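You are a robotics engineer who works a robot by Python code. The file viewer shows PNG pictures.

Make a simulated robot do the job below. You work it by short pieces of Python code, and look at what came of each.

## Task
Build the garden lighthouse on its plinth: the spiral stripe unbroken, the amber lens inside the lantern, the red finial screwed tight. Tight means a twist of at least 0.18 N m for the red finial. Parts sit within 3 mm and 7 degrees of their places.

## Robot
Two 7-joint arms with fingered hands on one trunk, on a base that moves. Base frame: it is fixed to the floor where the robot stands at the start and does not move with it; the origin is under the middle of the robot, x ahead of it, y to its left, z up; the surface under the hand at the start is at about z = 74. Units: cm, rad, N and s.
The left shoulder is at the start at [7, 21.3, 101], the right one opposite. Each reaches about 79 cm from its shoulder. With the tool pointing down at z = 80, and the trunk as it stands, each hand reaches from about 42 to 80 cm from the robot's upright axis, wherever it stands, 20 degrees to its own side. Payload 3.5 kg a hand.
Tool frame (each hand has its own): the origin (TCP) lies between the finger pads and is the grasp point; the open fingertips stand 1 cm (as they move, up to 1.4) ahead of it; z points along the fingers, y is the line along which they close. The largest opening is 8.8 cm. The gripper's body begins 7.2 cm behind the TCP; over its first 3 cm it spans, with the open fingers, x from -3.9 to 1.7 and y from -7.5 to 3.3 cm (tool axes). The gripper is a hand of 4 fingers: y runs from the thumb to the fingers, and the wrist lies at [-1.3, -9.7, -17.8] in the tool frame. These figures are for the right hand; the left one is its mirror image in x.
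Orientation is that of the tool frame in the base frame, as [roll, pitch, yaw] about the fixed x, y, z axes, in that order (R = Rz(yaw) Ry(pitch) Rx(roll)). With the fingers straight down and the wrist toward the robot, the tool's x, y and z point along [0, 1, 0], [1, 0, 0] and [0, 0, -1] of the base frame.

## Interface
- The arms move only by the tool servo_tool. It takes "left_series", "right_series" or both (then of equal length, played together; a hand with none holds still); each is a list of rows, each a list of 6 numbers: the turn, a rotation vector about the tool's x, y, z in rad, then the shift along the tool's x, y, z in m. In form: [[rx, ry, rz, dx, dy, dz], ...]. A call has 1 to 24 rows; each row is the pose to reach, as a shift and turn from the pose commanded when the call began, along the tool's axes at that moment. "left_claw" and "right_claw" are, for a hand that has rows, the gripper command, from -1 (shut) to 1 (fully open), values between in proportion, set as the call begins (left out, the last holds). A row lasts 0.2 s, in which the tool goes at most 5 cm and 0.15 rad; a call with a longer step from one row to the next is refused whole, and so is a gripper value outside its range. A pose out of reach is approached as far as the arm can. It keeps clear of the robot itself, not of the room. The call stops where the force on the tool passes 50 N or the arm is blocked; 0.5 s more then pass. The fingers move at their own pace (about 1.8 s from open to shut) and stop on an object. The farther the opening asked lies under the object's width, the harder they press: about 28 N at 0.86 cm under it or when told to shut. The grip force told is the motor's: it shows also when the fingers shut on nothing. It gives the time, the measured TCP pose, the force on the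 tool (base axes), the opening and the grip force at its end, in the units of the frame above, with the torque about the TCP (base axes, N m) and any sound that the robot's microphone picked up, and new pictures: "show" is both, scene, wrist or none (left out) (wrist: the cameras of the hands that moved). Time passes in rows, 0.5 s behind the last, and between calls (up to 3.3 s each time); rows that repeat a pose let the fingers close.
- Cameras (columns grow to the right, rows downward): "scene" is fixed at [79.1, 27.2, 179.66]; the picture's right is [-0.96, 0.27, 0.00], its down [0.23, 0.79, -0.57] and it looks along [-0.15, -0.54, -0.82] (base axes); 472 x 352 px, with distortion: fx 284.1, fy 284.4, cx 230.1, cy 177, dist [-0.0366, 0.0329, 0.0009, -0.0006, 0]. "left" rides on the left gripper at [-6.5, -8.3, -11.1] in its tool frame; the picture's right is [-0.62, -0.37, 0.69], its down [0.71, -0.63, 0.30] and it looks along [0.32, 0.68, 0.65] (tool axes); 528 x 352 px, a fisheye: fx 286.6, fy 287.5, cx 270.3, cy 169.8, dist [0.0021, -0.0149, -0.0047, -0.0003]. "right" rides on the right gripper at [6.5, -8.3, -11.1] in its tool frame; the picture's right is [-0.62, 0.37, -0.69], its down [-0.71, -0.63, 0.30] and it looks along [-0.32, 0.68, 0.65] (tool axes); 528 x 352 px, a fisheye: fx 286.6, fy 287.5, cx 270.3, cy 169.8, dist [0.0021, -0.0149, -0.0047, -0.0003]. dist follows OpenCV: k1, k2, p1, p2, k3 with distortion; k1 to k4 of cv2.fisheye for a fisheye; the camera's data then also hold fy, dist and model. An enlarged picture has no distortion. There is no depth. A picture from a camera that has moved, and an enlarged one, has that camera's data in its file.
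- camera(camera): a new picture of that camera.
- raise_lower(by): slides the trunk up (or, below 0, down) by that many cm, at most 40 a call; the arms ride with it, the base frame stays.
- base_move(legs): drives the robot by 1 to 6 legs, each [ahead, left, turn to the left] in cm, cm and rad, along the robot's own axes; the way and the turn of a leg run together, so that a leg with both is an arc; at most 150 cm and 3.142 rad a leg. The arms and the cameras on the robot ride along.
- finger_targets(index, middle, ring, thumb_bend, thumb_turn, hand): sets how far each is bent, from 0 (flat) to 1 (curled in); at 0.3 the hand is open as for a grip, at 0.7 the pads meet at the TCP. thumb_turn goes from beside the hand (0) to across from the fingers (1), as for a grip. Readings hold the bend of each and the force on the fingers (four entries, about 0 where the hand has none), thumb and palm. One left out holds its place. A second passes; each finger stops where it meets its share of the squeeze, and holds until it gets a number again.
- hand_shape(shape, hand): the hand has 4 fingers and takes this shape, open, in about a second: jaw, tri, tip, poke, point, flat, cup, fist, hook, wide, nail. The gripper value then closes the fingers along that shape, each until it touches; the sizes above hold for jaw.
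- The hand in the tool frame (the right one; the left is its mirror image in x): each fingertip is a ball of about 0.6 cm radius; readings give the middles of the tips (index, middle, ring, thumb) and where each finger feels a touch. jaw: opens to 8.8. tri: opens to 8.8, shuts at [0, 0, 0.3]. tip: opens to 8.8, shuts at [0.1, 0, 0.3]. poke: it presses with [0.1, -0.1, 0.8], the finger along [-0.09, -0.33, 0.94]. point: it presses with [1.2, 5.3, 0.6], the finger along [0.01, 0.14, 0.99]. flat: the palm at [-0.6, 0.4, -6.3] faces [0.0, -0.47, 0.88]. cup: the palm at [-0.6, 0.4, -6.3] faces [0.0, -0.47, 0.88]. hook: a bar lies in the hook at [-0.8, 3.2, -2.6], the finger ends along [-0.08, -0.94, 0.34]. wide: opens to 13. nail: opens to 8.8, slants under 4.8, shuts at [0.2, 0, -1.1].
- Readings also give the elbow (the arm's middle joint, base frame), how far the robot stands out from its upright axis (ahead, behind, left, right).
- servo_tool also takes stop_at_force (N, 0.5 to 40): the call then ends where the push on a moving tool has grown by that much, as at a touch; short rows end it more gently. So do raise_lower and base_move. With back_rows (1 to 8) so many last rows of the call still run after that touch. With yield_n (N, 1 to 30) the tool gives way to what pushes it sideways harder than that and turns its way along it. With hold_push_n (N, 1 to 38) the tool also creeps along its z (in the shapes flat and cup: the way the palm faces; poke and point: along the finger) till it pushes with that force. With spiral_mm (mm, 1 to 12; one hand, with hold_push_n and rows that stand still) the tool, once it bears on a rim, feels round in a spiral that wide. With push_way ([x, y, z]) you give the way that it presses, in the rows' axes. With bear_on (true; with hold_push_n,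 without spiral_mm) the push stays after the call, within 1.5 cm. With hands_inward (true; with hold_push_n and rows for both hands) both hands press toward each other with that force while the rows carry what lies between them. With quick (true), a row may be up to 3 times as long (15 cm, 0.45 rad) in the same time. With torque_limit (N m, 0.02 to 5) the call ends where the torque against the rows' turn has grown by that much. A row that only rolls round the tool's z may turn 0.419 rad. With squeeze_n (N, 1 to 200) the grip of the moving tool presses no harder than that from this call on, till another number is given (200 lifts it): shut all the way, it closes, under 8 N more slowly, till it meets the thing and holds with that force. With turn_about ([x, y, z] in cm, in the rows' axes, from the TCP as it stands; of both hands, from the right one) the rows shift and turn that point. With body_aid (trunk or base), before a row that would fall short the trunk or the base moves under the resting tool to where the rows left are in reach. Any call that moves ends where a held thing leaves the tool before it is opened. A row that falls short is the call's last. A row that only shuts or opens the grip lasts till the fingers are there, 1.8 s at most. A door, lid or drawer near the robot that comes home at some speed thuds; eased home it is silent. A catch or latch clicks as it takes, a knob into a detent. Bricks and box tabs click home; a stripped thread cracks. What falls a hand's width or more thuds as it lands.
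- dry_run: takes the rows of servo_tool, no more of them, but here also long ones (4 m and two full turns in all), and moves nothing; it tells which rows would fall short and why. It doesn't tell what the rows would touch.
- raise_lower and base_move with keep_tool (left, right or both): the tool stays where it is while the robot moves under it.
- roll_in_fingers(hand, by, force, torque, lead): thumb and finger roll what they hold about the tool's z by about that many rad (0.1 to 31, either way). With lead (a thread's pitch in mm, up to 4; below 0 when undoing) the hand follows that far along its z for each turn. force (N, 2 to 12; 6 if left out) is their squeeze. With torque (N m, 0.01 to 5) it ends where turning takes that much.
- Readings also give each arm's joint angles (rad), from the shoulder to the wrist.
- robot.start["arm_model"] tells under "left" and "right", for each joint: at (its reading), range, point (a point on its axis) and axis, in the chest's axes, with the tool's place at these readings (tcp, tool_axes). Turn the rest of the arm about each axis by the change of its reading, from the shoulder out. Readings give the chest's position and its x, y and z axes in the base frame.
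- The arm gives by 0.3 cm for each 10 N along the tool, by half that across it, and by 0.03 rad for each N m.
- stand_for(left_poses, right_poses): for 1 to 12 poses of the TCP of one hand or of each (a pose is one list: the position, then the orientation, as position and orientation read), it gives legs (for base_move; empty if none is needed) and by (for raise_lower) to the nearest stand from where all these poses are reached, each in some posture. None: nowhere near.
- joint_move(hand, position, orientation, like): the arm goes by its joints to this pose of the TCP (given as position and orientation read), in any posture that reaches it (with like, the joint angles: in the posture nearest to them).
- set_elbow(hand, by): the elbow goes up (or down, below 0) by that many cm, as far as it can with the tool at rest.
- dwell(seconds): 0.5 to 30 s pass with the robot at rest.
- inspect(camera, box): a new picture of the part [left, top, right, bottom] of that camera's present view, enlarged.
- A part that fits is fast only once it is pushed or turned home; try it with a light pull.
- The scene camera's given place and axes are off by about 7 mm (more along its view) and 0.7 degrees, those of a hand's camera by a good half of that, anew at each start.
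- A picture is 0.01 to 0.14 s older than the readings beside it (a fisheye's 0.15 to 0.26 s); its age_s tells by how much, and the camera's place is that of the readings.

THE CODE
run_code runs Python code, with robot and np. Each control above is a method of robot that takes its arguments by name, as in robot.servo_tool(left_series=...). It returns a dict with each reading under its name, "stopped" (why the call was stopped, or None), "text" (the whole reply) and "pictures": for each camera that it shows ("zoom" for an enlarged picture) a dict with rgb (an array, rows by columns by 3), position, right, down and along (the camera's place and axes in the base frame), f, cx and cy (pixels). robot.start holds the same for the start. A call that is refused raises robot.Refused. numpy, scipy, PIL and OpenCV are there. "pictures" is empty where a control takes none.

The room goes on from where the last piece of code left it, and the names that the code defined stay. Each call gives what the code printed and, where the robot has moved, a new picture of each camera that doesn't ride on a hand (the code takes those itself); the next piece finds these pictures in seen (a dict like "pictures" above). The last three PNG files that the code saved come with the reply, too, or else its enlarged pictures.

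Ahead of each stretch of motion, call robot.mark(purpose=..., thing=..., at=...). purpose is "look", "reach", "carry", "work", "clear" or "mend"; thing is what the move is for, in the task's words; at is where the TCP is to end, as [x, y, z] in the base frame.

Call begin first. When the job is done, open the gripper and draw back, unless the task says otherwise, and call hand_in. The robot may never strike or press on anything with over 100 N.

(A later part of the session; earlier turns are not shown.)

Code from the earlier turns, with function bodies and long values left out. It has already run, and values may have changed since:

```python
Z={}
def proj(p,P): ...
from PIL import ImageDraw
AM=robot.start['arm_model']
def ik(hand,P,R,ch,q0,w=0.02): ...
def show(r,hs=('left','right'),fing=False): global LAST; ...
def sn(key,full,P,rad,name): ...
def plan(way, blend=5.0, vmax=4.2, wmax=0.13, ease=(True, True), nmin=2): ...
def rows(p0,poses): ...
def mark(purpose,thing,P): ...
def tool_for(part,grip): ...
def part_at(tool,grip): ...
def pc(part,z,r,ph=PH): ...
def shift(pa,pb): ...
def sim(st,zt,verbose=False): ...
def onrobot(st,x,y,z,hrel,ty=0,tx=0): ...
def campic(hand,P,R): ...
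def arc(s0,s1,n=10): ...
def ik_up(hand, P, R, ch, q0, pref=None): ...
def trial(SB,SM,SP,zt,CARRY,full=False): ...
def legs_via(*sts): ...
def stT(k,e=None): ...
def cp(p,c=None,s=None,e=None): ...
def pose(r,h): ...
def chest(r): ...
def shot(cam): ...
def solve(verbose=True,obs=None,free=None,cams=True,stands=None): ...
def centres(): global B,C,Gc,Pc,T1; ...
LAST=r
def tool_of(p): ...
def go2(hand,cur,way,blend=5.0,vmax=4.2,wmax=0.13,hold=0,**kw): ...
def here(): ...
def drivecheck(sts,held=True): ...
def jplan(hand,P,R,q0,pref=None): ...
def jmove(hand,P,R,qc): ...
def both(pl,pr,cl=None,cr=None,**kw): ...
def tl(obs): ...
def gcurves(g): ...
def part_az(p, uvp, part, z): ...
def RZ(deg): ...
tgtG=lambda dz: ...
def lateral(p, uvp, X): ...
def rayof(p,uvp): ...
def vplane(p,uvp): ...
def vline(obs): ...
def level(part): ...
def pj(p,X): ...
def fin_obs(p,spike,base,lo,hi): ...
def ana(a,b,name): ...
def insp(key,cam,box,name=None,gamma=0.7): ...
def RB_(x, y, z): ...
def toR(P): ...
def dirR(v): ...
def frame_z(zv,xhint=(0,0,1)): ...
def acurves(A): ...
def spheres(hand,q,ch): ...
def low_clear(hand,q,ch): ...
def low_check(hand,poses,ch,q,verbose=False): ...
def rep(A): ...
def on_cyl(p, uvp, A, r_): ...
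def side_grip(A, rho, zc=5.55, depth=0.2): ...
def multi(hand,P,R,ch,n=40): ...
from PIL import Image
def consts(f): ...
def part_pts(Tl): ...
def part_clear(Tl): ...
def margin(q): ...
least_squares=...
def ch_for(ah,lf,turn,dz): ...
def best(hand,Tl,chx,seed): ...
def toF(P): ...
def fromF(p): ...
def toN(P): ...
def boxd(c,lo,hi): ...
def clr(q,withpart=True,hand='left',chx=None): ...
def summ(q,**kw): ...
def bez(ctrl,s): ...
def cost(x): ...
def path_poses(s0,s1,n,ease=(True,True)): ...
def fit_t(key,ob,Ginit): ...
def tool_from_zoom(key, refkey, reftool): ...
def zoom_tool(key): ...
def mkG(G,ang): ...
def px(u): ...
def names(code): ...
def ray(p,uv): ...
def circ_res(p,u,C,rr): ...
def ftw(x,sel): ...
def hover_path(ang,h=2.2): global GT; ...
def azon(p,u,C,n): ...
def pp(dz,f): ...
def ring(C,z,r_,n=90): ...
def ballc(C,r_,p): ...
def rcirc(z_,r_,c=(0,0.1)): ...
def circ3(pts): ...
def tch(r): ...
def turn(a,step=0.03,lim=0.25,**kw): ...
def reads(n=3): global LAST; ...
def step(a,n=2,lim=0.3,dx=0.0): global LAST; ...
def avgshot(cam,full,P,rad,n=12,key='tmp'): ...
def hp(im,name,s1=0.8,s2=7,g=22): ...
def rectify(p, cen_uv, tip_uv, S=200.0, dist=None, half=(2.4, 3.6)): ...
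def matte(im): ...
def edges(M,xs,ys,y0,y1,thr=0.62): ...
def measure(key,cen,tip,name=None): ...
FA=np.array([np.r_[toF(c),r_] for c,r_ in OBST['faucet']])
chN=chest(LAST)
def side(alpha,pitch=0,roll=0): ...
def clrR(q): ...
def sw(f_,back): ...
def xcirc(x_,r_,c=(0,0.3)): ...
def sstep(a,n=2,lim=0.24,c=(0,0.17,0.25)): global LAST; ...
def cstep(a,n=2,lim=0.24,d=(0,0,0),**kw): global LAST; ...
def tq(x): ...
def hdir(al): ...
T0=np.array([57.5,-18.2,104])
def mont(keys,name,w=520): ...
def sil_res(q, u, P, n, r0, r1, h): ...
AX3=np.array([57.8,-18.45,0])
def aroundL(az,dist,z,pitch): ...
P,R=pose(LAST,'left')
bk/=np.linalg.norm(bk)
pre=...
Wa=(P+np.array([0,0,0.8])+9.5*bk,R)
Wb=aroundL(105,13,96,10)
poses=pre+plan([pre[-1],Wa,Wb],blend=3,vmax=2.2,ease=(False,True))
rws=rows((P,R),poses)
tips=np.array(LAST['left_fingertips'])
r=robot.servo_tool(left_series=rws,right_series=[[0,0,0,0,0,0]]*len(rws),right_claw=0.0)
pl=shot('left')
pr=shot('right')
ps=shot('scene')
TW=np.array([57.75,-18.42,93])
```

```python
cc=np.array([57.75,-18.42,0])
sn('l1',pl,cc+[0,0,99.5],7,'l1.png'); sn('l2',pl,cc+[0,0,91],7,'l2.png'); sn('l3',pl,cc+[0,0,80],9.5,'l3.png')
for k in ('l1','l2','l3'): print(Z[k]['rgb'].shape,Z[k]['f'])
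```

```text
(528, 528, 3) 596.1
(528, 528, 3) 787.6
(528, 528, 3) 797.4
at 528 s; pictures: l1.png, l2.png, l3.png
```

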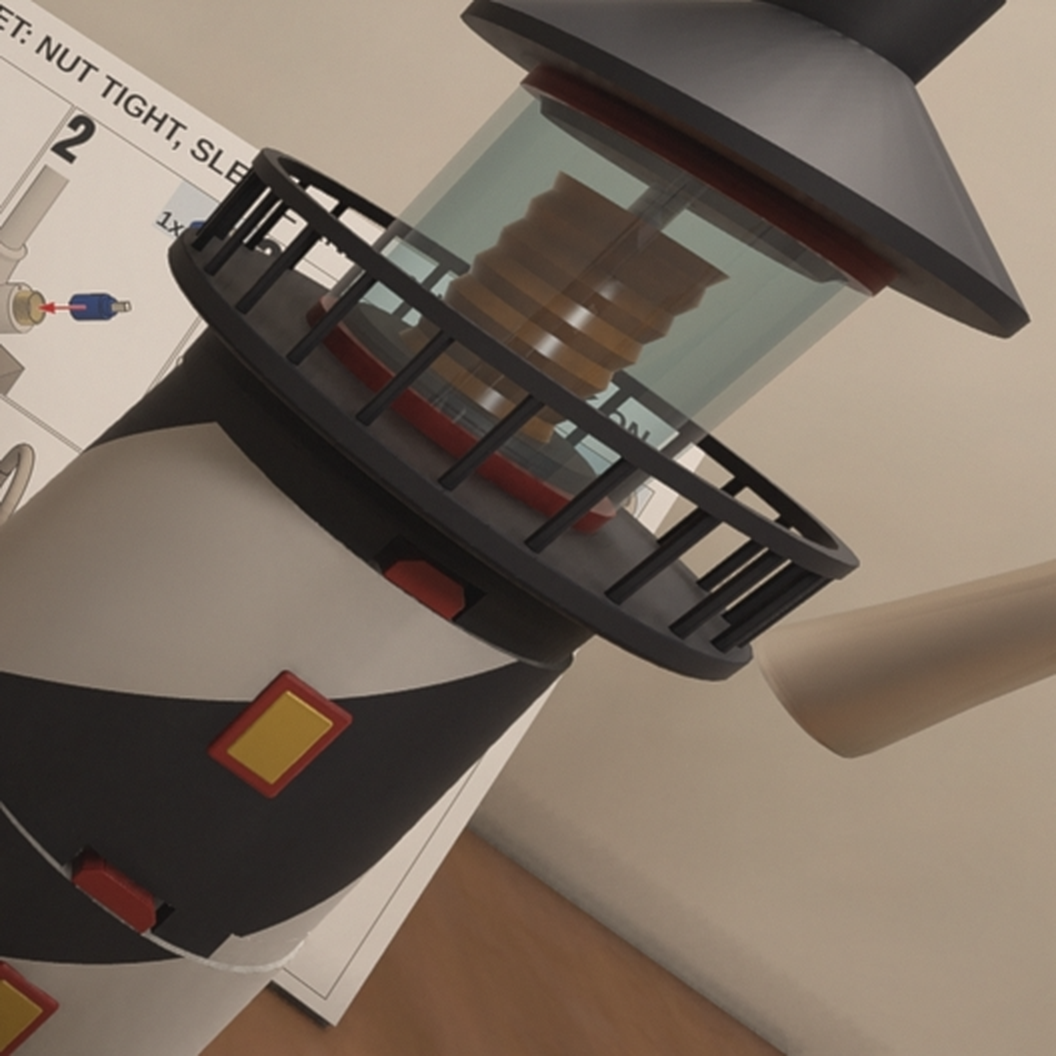

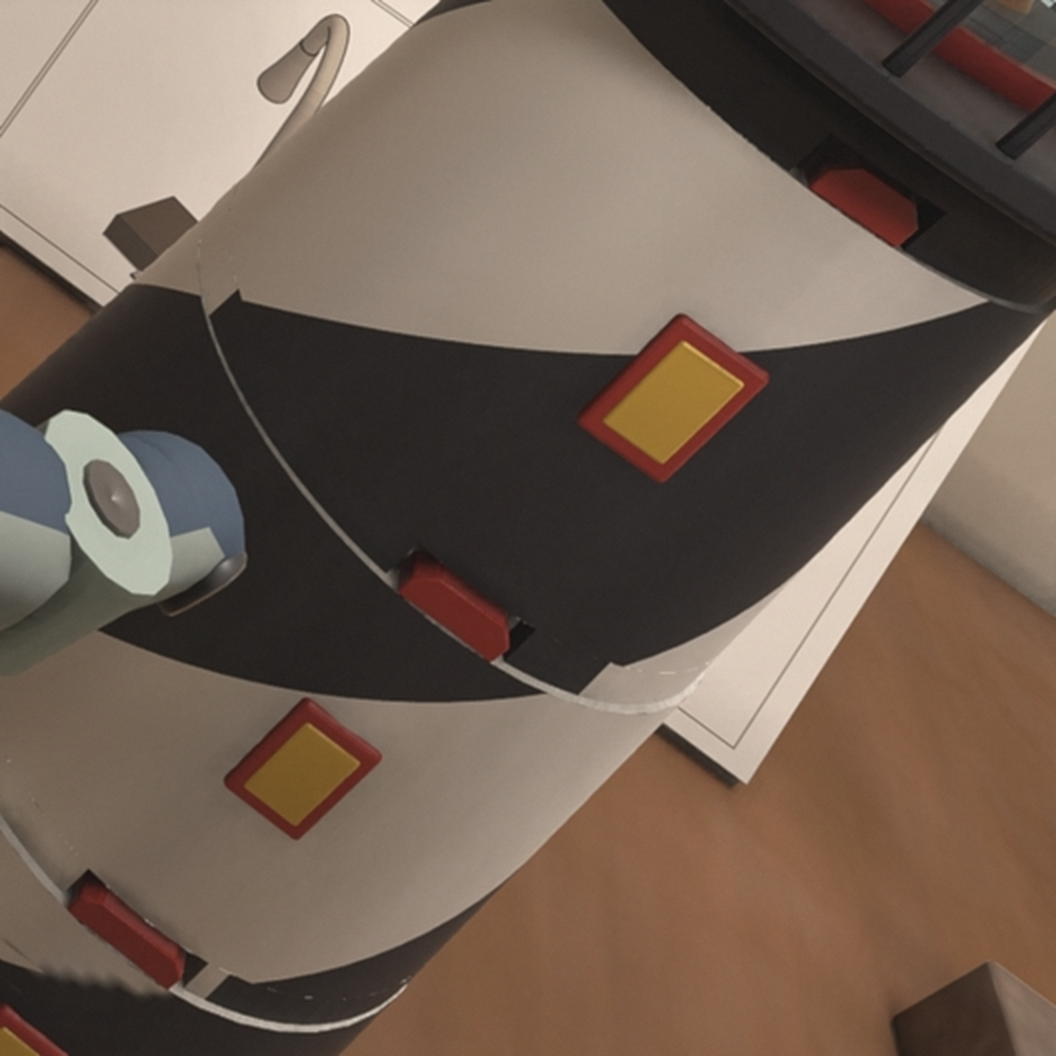

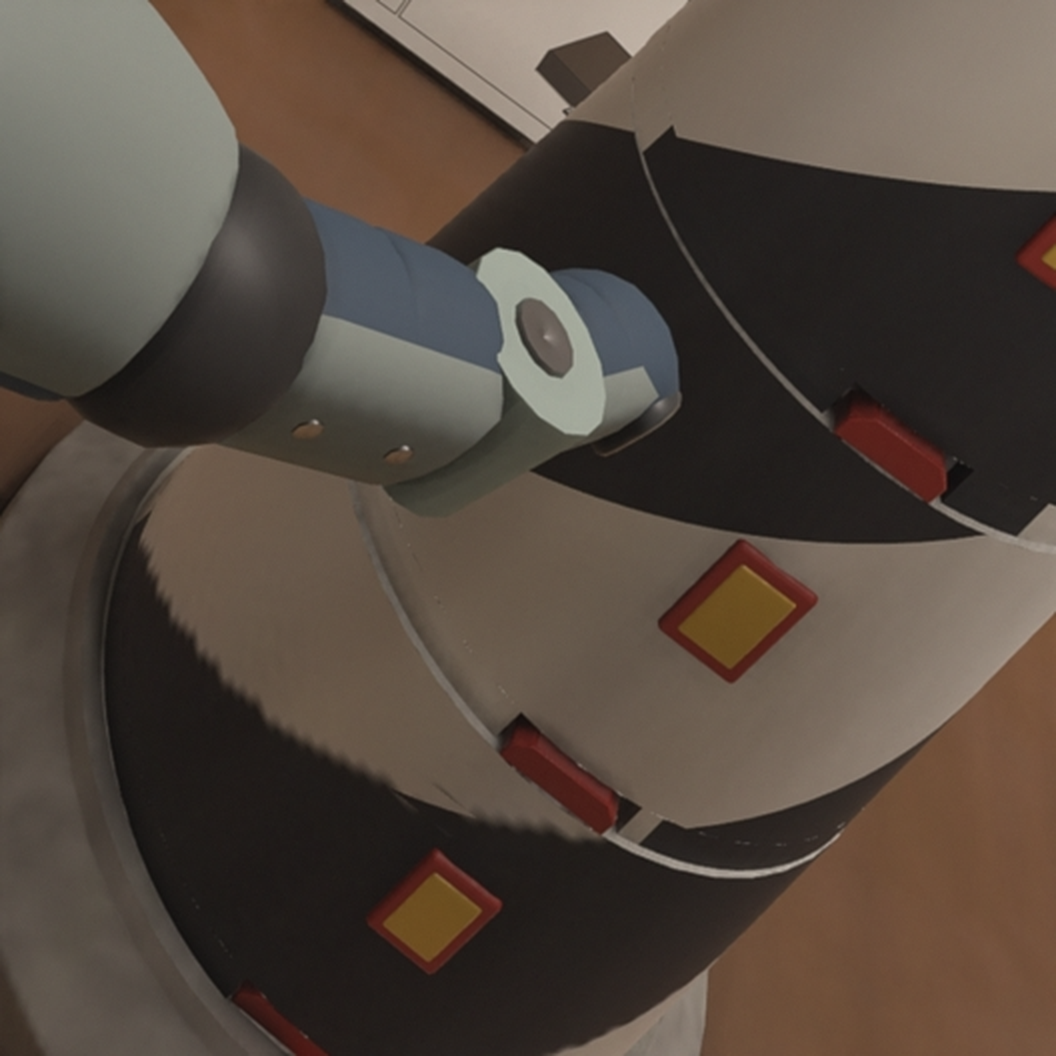

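```python
sn('r1',pr,cc+[0,0,91],8,'r1.png'); sn('r2',pr,cc+[0,0,80],9.5,'r2.png'); sn('s1',ps,cc+[0,0,84],12,'s1.png')
for k in ('r1','r2','s1'): print(Z[k]['rgb'].shape,Z[k]['f'])
```

```text
(528, 528, 3) 1102.7
(528, 528, 3) 1127.5
(351, 472, 3) 1580.5
at 528 s; pictures: r1.png, r2.png, s1.png
```

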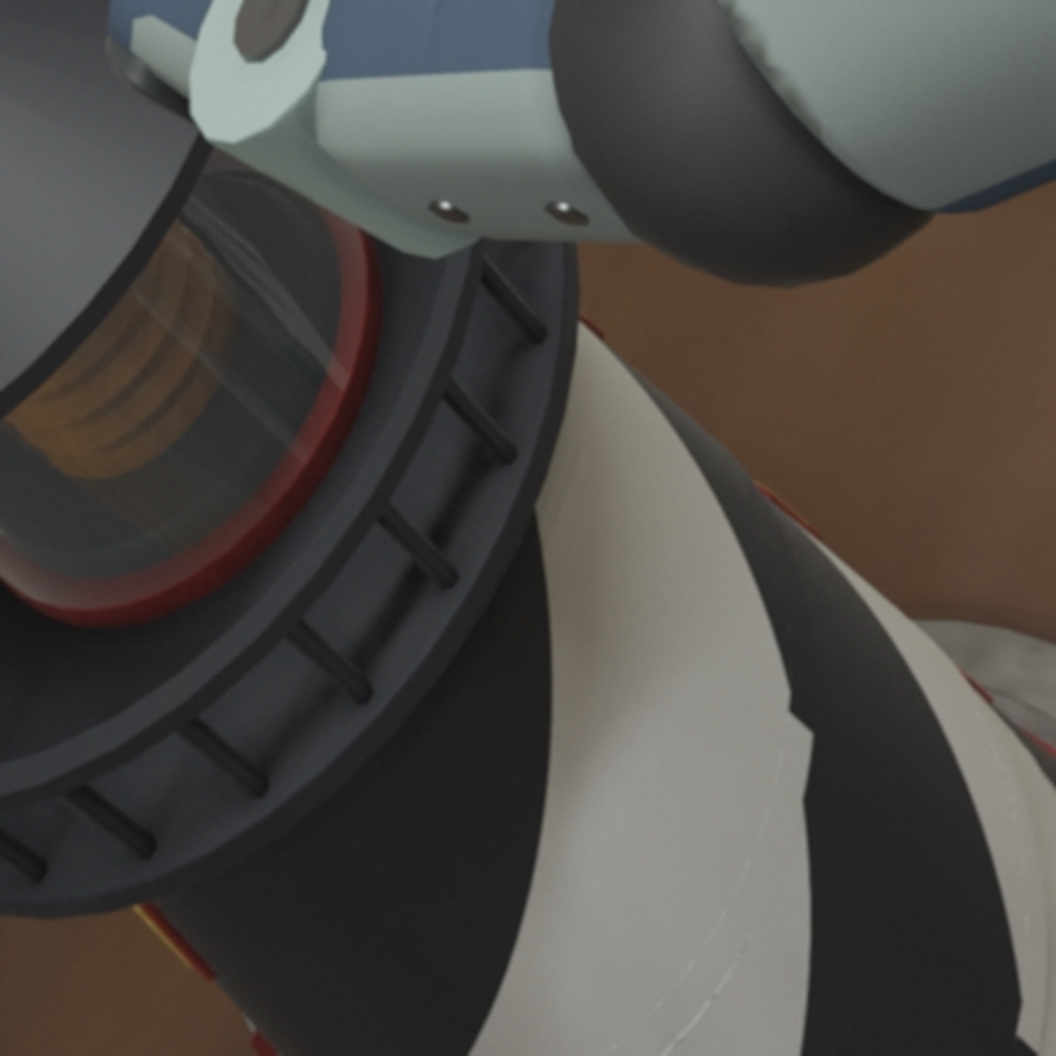

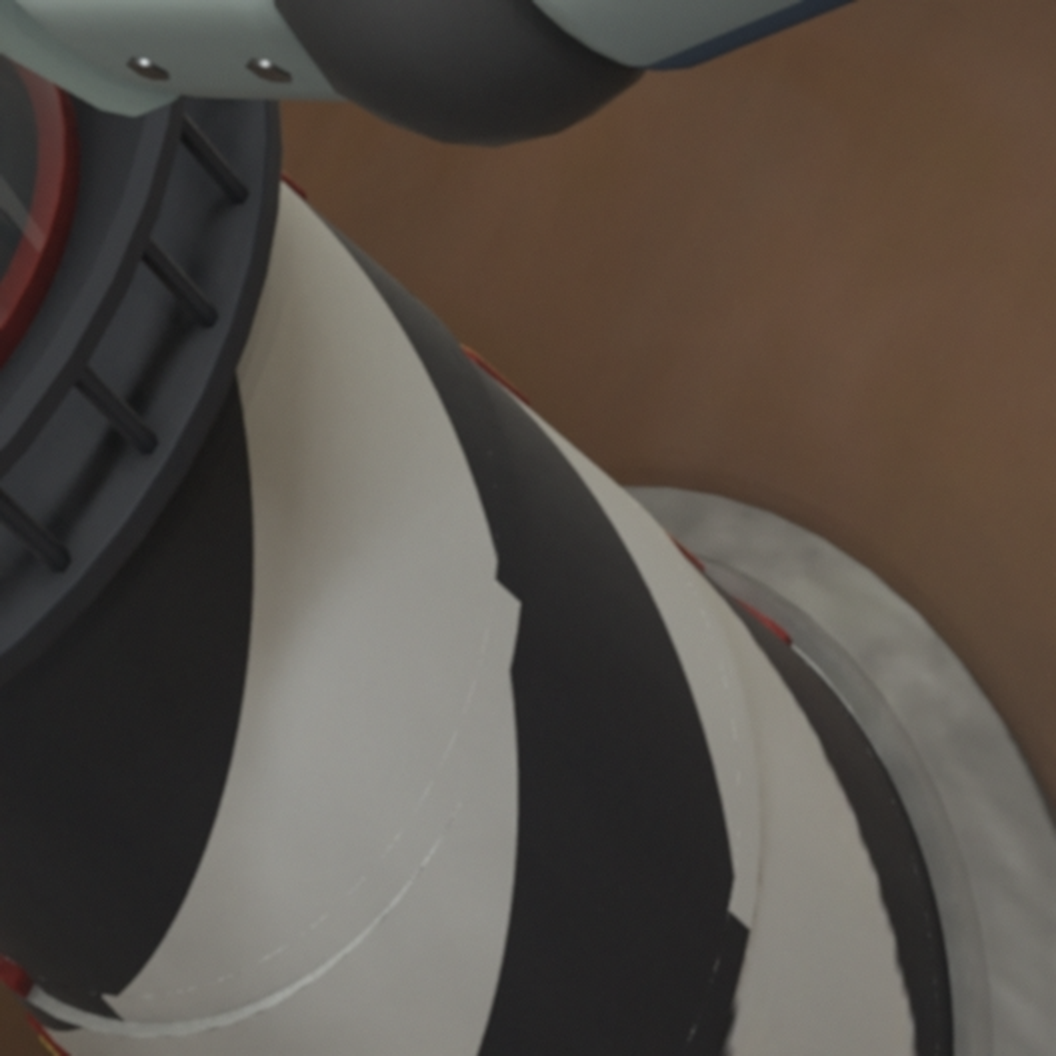

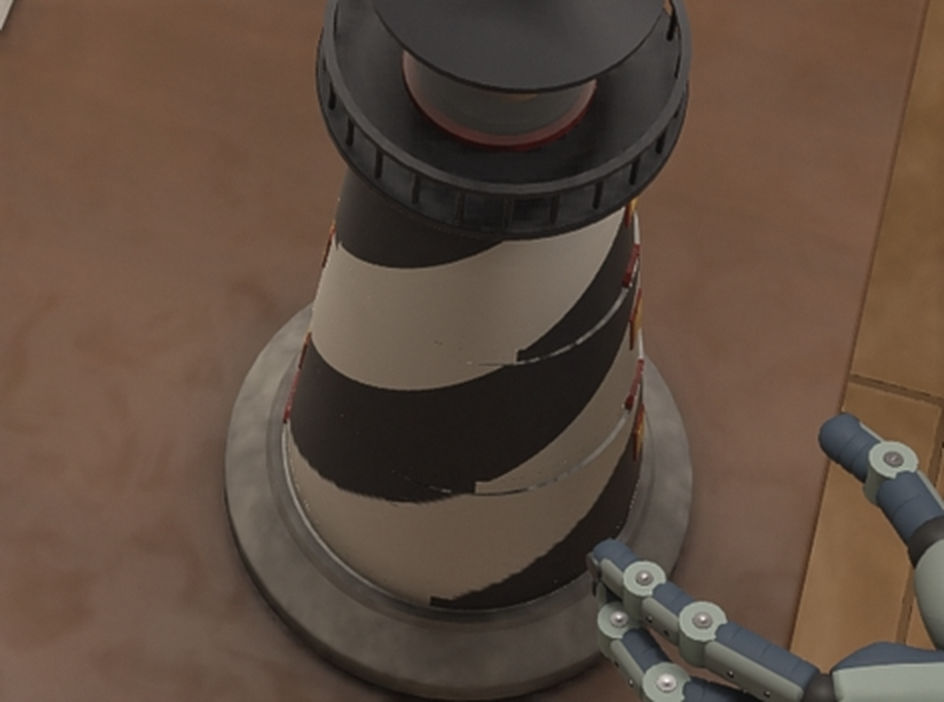

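```python
from scipy.ndimage import map_coordinates
def unw(p,C,z,r0,az0,az1,dr=0.7,ppc=160,ppd=5,gamma=0.7):
    q=cp(p); az=np.radians(np.arange(az0,az1,1/ppd)); rr=r0+np.arange(-dr,dr,1/ppc)
    X=np.stack([C[0]+rr[:,None]*np.cos(az),C[1]+rr[:,None]*np.sin(az),np.full((len(rr),len(az)),z)],-1).reshape(-1,3)
    u=proj(q,X); a=np.asarray(p['rgb']).astype(float)
    im=np.stack([map_coordinates(a[...,c],[u[:,1],u[:,0]],order=3,cval=0) for c in range(3)],-1).reshape(len(rr),len(az),3)
    im=Image.fromarray((255*(np.clip(im,0,255)/255)**gamma).astype('uint8')); d=ImageDraw.Draw(im)
    for A_ in range(int(np.ceil(az0/20))*20,int(az1),20): d.text(((A_-az0)*ppd,0),str(A_),fill='#00ff00'); d.line([(A_-az0)*ppd,10,(A_-az0)*ppd,18],fill='#00ff00')
    for k in np.arange(-0.6,0.61,0.2): d.line([0,(k+dr)*ppc,8,(k+dr)*ppc],fill='#00ffff')
    return im
def stack(ims,name):
    W_=max(i.width for i in ims); M=Image.new('RGB',(W_,sum(i.height+4 for i in ims))); y=0
    for i in ims: M.paste(i,(0,y)); y+=i.height+4
    M.save(name)
sn('r3',pr,cc+[-2,-3,85],7.5,None); sn('r4',pr,cc+[-2,-3,77],9,None); sn('l4',pl,cc+[-2,3,84.6],7,None); sn('l5',pl,cc+[-1,2,77],9.5,None); sn('s2',ps,cc+[0,2,83],10,None)
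# radii and centres of the joints' outer edges from the left camera
def fitc(p,pts,z,r=None,x0=(57.75,-18.42,5)):
    q=cp(p); s=least_squares(lambda x: circ_res(q,px(pts),(x[0],x[1],z),r or x[2]),x0); return s.x.round(2),np.abs(s.fun).max().round(3)
print(fitc(Z['l2'],[(199,290),(230,380),(290,477),(385,583),(505,667),(570,700),(640,714),(690,697)],92.07))
print(fitc(Z['l3'],[(352,490),(372,570),(420,660),(495,750),(615,840),(680,869),(750,879),(815,861)],84.66))
a=stack([unw(Z['l2'],cc,92.07,4.8,20,300),unw(Z['r3'],cc,92.07,4.8,20,300),unw(Z['s2'],cc,92.07,4.8,20,300),unw(Z['l1'],cc,99.53,4.0,20,300)],'u1.png')
a=stack([unw(Z['l4'],cc,84.66,5.6,20,300),unw(Z['r3'],cc,84.66,5.6,20,300),unw(Z['s2'],cc,84.66,5.6,20,300)],'u2.png')
```

```text
(array([ 57.21, -17.58,   4.66]), np.float64(0.034))
(array([ 57.24, -17.67,   5.49]), np.float64(0.052))
at 528 s; pictures: u1.png, u2.png
```

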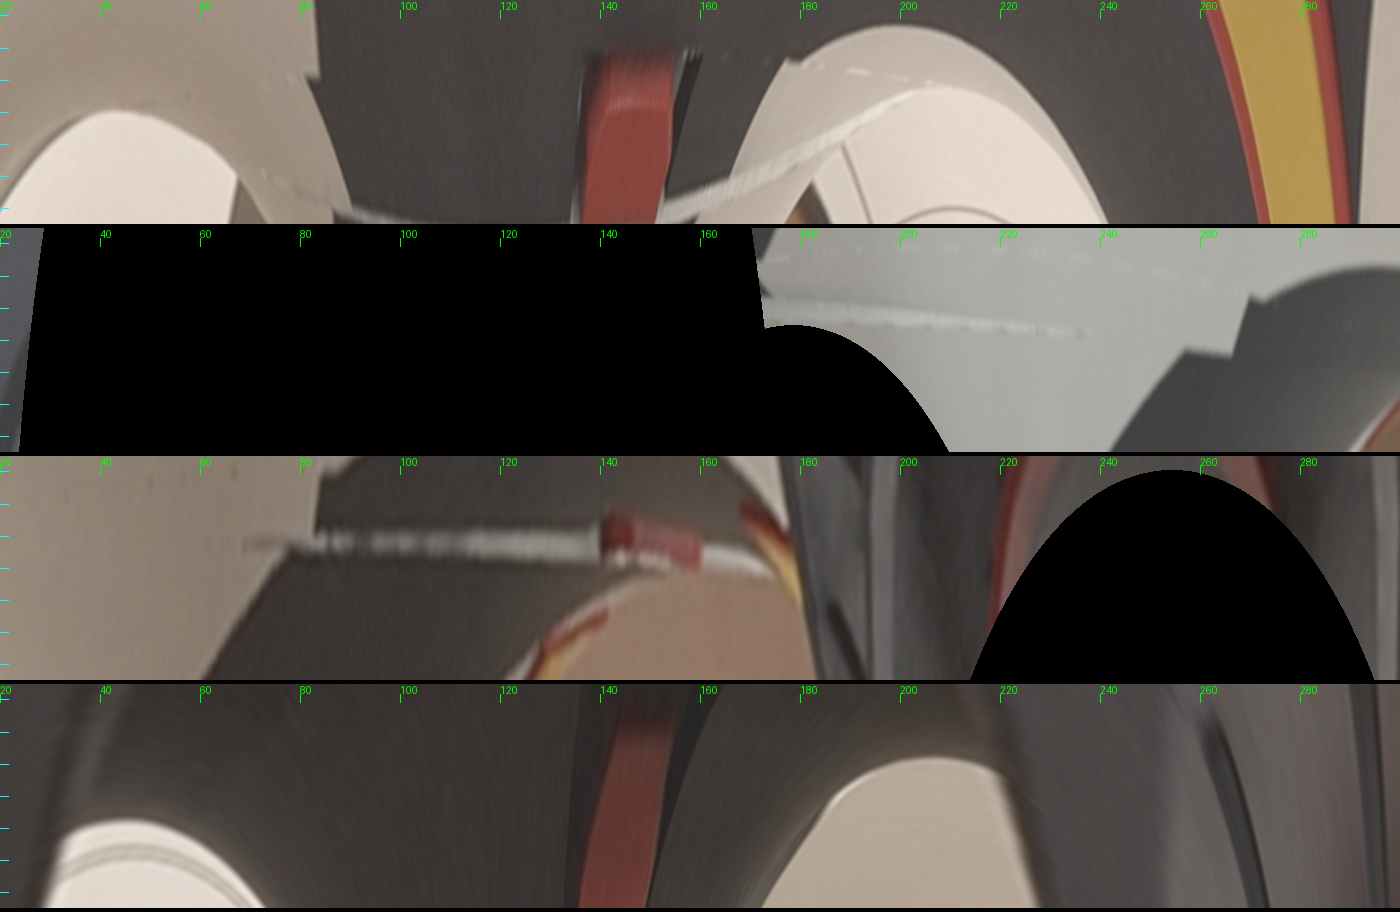

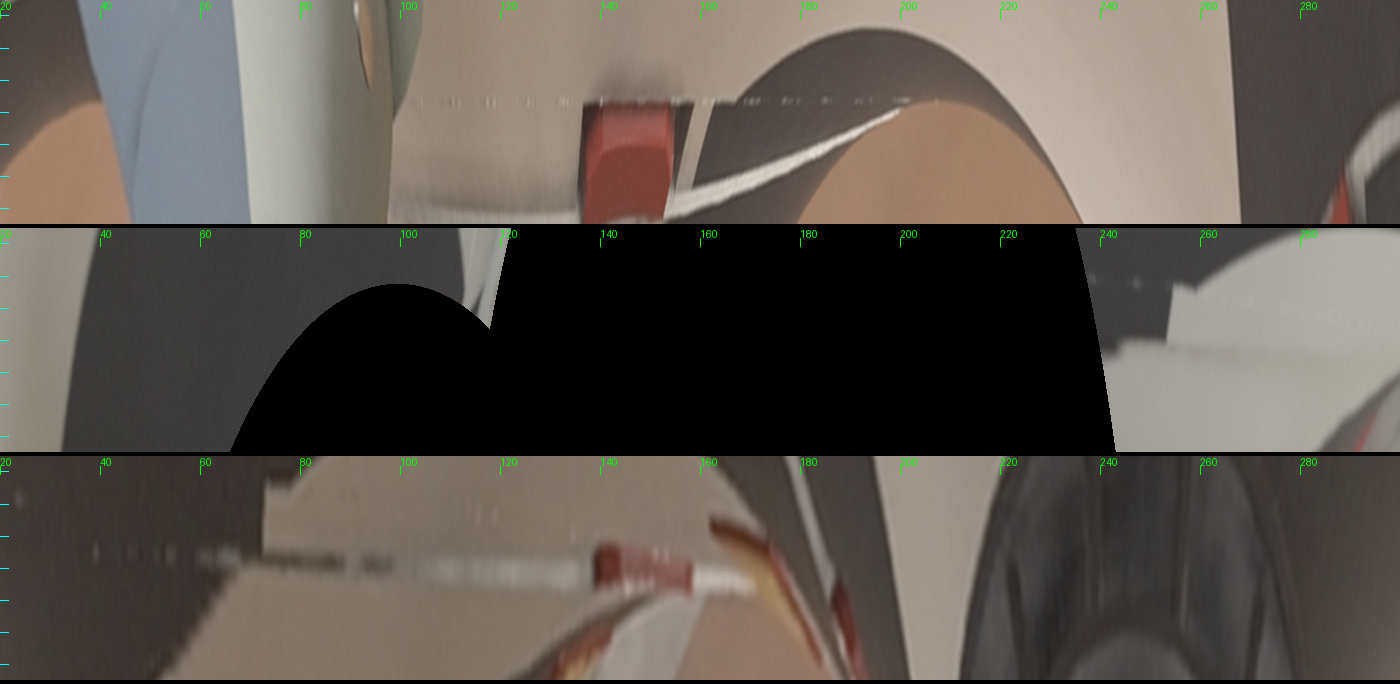

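```python
sn('r5',pr,cc+[3,-3,77],8,'r5.png'); sn('s3',ps,cc+[0,2,77],9.5,'s3.png'); 
a=stack([unw(Z['l5'],cc,77.1,6.45,-60,300,ppd=4,dr=0.9,ppc=130),unw(Z['r5'],cc,77.1,6.45,-60,300,ppd=4,dr=0.9,ppc=130),unw(Z['r4'],cc,77.1,6.45,-60,300,ppd=4,dr=0.9,ppc=130),unw(Z['s3'],cc,77.1,6.45,-60,300,ppd=4,dr=0.9,ppc=130)],'u1.png')
```

```text
at 528 s; pictures: r5.png, s3.png, u1.png
```

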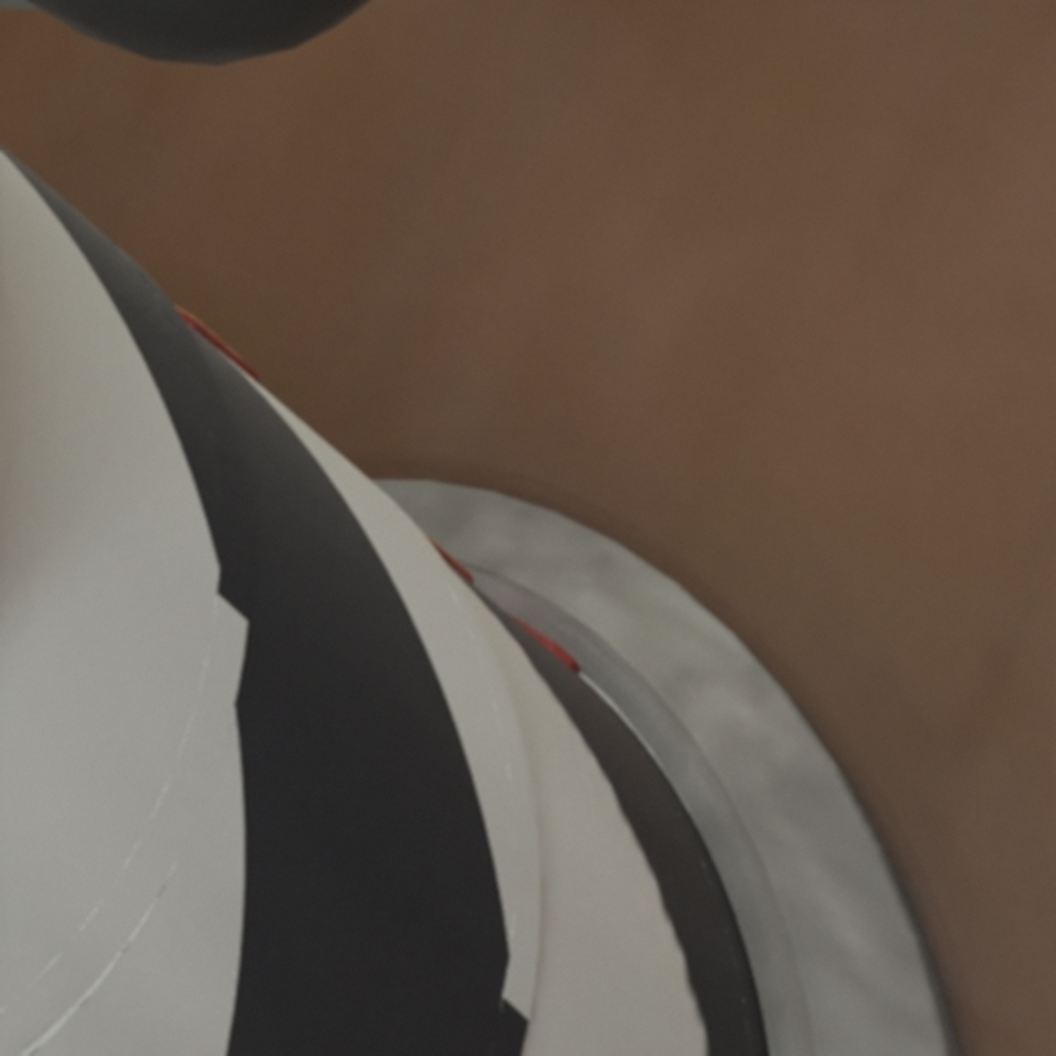

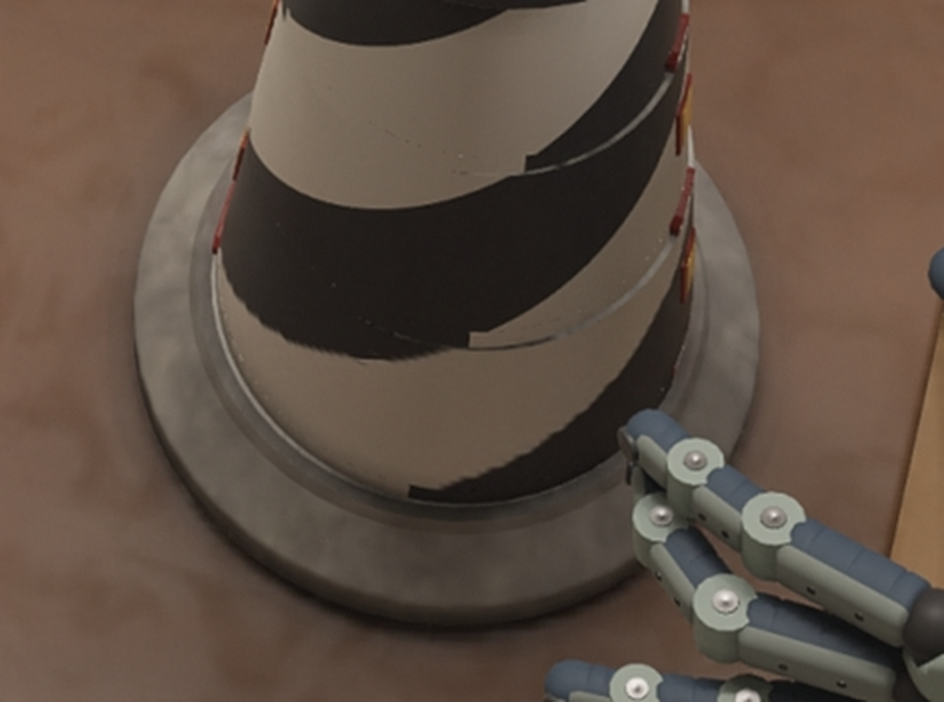

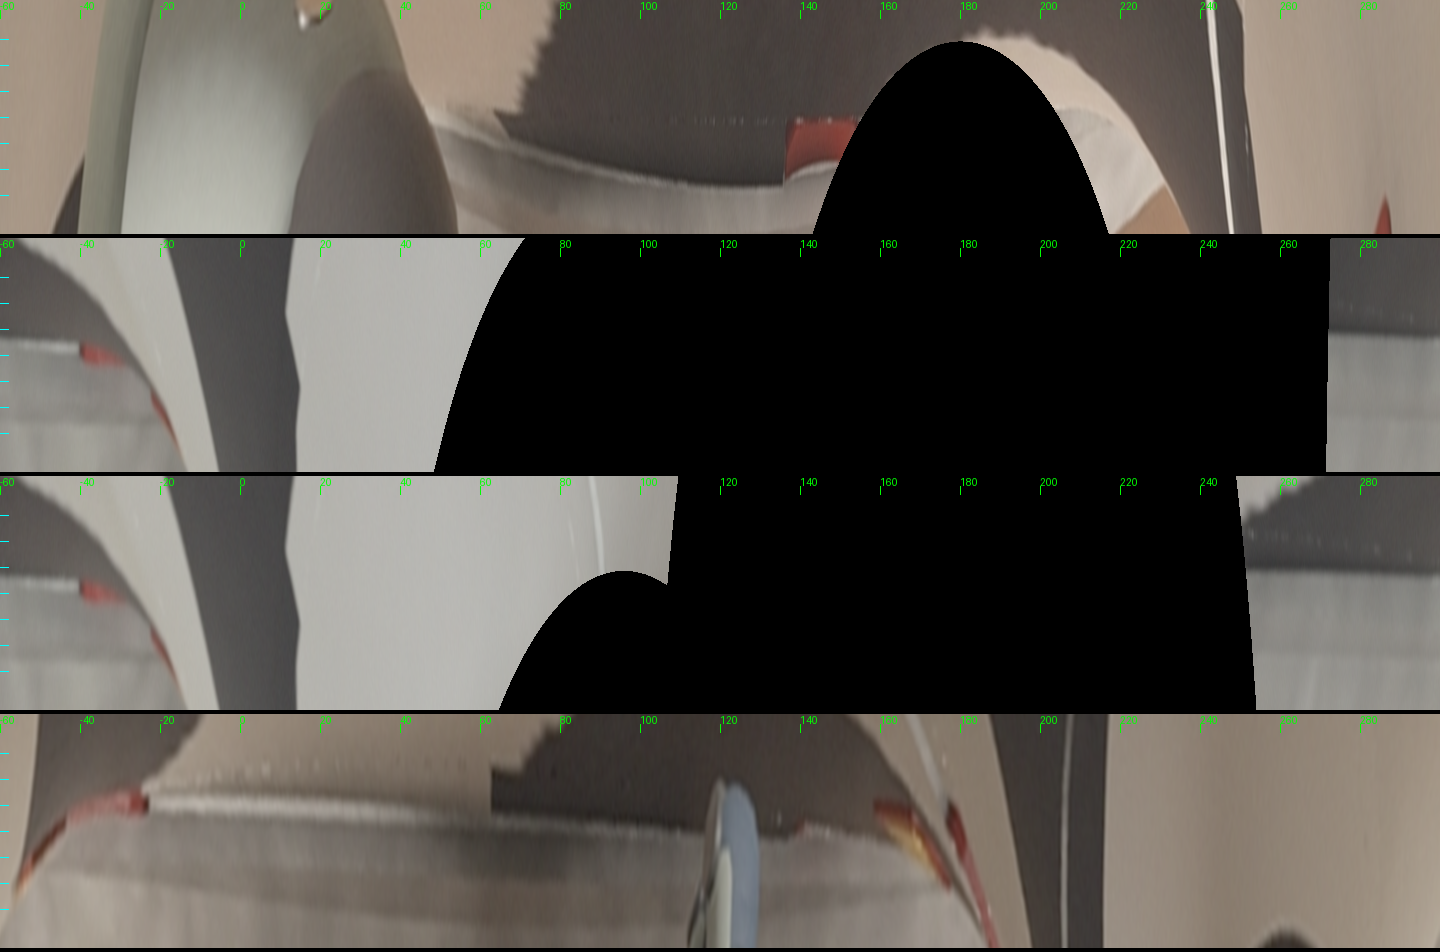

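```python
P,R=pose(LAST,'right'); qR=np.array(LAST['right_joint angles'])
C3=np.array([57.9,-18.62,0])
def nudge_pose(al,pitch,tip,azc,gap,zc=93.0):
    Rn=side(al,pitch); a=np.radians(azc); u=np.array([np.cos(a),np.sin(a),0])
    rr=4.78-(zc-92)*0.108
    T=C3+u*(rr+0.6+gap)+np.array([0,0,zc])
    return T-Rn@np.array(tip),Rn
for al,pt_ in ((90,10),(95,10),(100,10),(95,20),(105,15)):
    Tn=nudge_pose(al,pt_,(-2.4,7.1,-1.3),-45,0.4)
    q,e=ik('right',*Tn,chN,qR); rg=np.array(AM['right']['range'])
    Tb=(Tn[0]-11*hdir(al),Tn[1]); q2,e2=ik('right',*Tb,chN,qR)
    print(al,pt_,Tn[0].round(1),'axis in tool',(Tn[1].T@(C3+[0,0,94]-Tn[0])).round(1),q.round(2),round(e,2),np.minimum(q-rg[:,0],rg[:,1]-q).min().round(2),clrR(q)['faucet'],clrR(q)['trunk'],'| back',round(e2,2),clrR(q2)['faucet'])
print(FA.round(1)[::3])
```

```text
90 10 [ 56.9 -17.4  95.1] axis in tool [-1.2  1.6 -0.3] [ 1.65  0.67  0.14  2.02 -1.36  0.36 -0.46] 0.0 0.1 (17.0, 'upper') (17.1, 'fore') | back 0.0 (17.8, 'wrist')
95 10 [ 56.4 -17.8  95.1] axis in tool [-1.1  1.7  0.2] [ 1.68  0.68  0.09  1.97 -1.33  0.24 -0.38] 0.0 0.14 (17.0, 'fore') (18.9, 'fore') | back 0.0 (15.3, 'fore')
100 10 [ 56.  -18.3  95.1] axis in tool [-1.   1.8  0.6] [ 1.71  0.71  0.1   1.91 -1.26  0.11 -0.33] 0.0 0.2 (16.7, 'fore') (20.4, 'cam') | back 0.0 (12.5, 'fore')
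95 20 [ 56.6 -17.5  94.8] axis in tool [-0.9  1.7 -0.1] [ 1.83  0.64  0.03  2.07 -1.18  0.34 -0.42] 0.0 0.28 (17.9, 'fore') (18.6, 'fore') | back 0.0 (15.8, 'fore')
105 15 [ 55.7 -18.7  95. ] axis in tool [-0.8  2.1  0.9] [ 1.8   0.68  0.02  1.9  -1.2   0.04 -0.3 ] 0.0 0.26 (16.2, 'fore') (21.4, 'cam') | back 0.0 (10.0, 'fore')
[[ 59.6 -38.9  78.    2.5]
 [ 59.6 -38.9  85.8   2.2]
 [ 59.6 -38.9  91.    1.3]
 [ 59.6 -38.9  97.9   1.3]
 [ 59.6 -38.9 104.7   1.3]
 [ 59.8 -38.8 109.    1.3]
 [ 62.5 -36.9 113.8   1.3]
 [ 67.2 -33.6 115.2   1.3]
 [ 71.5 -30.6 112.5   1.3]
 [ 73.2 -29.4 107.    1.3]
 [ 74.2 -28.8 103.3   1.7]
 [ 75.8 -28.   97.7   2.2]
 [ 59.4 -42.5  83.8   2.1]]
at 528 s; pictures: none, as the robot has not moved
```

```python
mark('reach','top tower ring',nudge_pose(95,15,(-2.4,7.1,-1.3),-45,0.6)[0])
r=robot.hand_shape(shape='wide',hand='right'); show(r,('right',),True)
TIPS=np.array(r['right_fingertips'])
P,R=pose(LAST,'right')
Tn=nudge_pose(95,15,TIPS[2],-45,0.7)
a=np.radians(-45); UD=np.array([np.cos(a),np.sin(a),0])
Tb=(Tn[0]-9*hdir(95)+np.array([0,0,1.5]),Tn[1]); Tm=(Tb[0]+np.array([0,0,8])-1.5*hdir(95),side(98,15))
poses=plan([(P,R),Tm,Tb,Tn],blend=4,vmax=3.2); rws=rows((P,R),poses); print(len(rws))
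print(robot.dry_run(right_series=rws)['text'][:300])
def rtower(z): return np.where(z<99.5,4.78-(z-92)*0.108,np.where(z<103.5,5.45,np.where(z<107.5,4.3,np.where(z<110,3.5,1.4))))
pts=np.r_[TIPS,[[0.5,7.3,-3],[-2.5,7.3,-3],[0.5,5.5,-5.5],[-2.5,5.5,-5.5],[0,0,-7],[-3,0,-7],[1.5,0,-7],[0,-6.5,-4],[0,-4,-7]]]
q=np.array(LAST['right_joint angles'])
for Pp,Rp in poses:
    Xw=Pp+pts@Rp.T; g=np.linalg.norm(Xw[:,:2]-C3[:2],axis=1)-rtower(Xw[:,2])-0.6
    q,e=ik('right',Pp,Rp,chN,q); print(Pp.round(1),round(g.min(),2),g.argmin(),clrR(q)['faucet'])
```

```text
t 528.9 stopped: None base [ 9.39 15.9 ] 14.6 chest z 119.71 {}
  right uv [ 62.26   4.22 114.51] hd 14.8 z [-0.25  0.94 -0.24] F [1.0, -0.2, 0.0] M [-0.02, 0.02, 0.03] w 12.88 grip 0.0 q [2.658, 0.813, -0.382, 1.901, -1.026, -0.356, 0.171] elb [ 38.34 -21.88 135.69]
   tips [[0.52, 6.92, -1.07], [-0.91, 6.72, -1.06], [-2.5, 6.4, -0.99], [-0.07, -6.93, -1.13]] bend [0.15, 0.17, 0.19, 0.0, 1.0] ff [0.0, 0.0, 0.1, 0.0, 0.0, 0.0] {}
11
every row is in reach
right fingertips at the last pose, as now bent (base frame): [[63.0, -22.5, 95.9], [62.8, -22.7, 94.6], [62.2, -22.9, 93.0], [50.6, -16.2, 95.4]]
[ 54.5 -29.7 113.5] 12.35 3 (10.1, 'fore')
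[ 54.  -29.3 111.6] 10.31 2 (10.6, 'fore')
[ 53.3 -28.6 108.7] 9.0 2 (11.8, 'fore')
[ 52.7 -28.  105.8] 8.13 0 (13.0, 'fore')
[ 52.6 -27.4 102.8] 6.78 1 (14.1, 'fore')
[ 52.8 -26.9  99.8] 6.13 0 (14.9, 'fore')
[ 53.5 -25.5  97.2] 6.18 2 (16.2, 'fore')
[ 54.8 -23.   96. ] 3.8 2 (17.5, 'fore')
[ 56.  -20.7  95.6] 1.95 2 (17.4, 'fore')
[ 56.8 -19.2  95.3] 1.02 2 (17.4, 'fore')
[ 57.2 -18.4  95.2] 0.7 2 (17.4, 'fore')
at 529 s; pictures: scene
```

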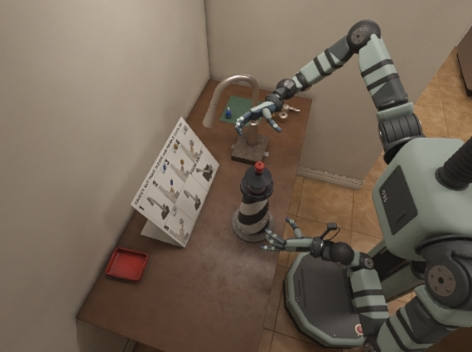

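```python
r=robot.servo_tool(right_series=rws); show(r,('right',),True)
pl=shot('left'); pr=shot('right'); ps=shot('scene')
sn('n1s',ps,cc+[1,-1,93],9,'n1s.png'); sn('n1r_',pr,cc+[1,-1,93],8,'n1r.png'); sn('n1l',pl,cc+[0,0,91],7,'n1l.png')
```

```text
t 531.7 stopped: None base [ 9.39 15.9 ] 14.6 chest z 119.71 {}
  right uv [58.1  15.1  95.18] hd 4.8 z [-0.08  0.96 -0.26] F [0.5, 0.2, -0.6] M [-0.01, 0.0, 0.0] w 12.97 grip 0.1 q [1.745, 0.794, 0.195, 2.011, -1.087, 0.22, -0.422] elb [ 47.68 -17.82 120.72]
   tips [[0.54, 7.02, -1.23], [-0.9, 7.09, -1.08], [-2.26, 7.11, -1.45], [0.04, -7.08, -1.37]] bend [0.13, 0.15, 0.12, 0.0, 1.0] ff [0.1, 0.0, 0.0, 0.0, 0.1, 0.0] {}
at 532 s; pictures: scene, n1s.png, n1r.png, n1l.png
```

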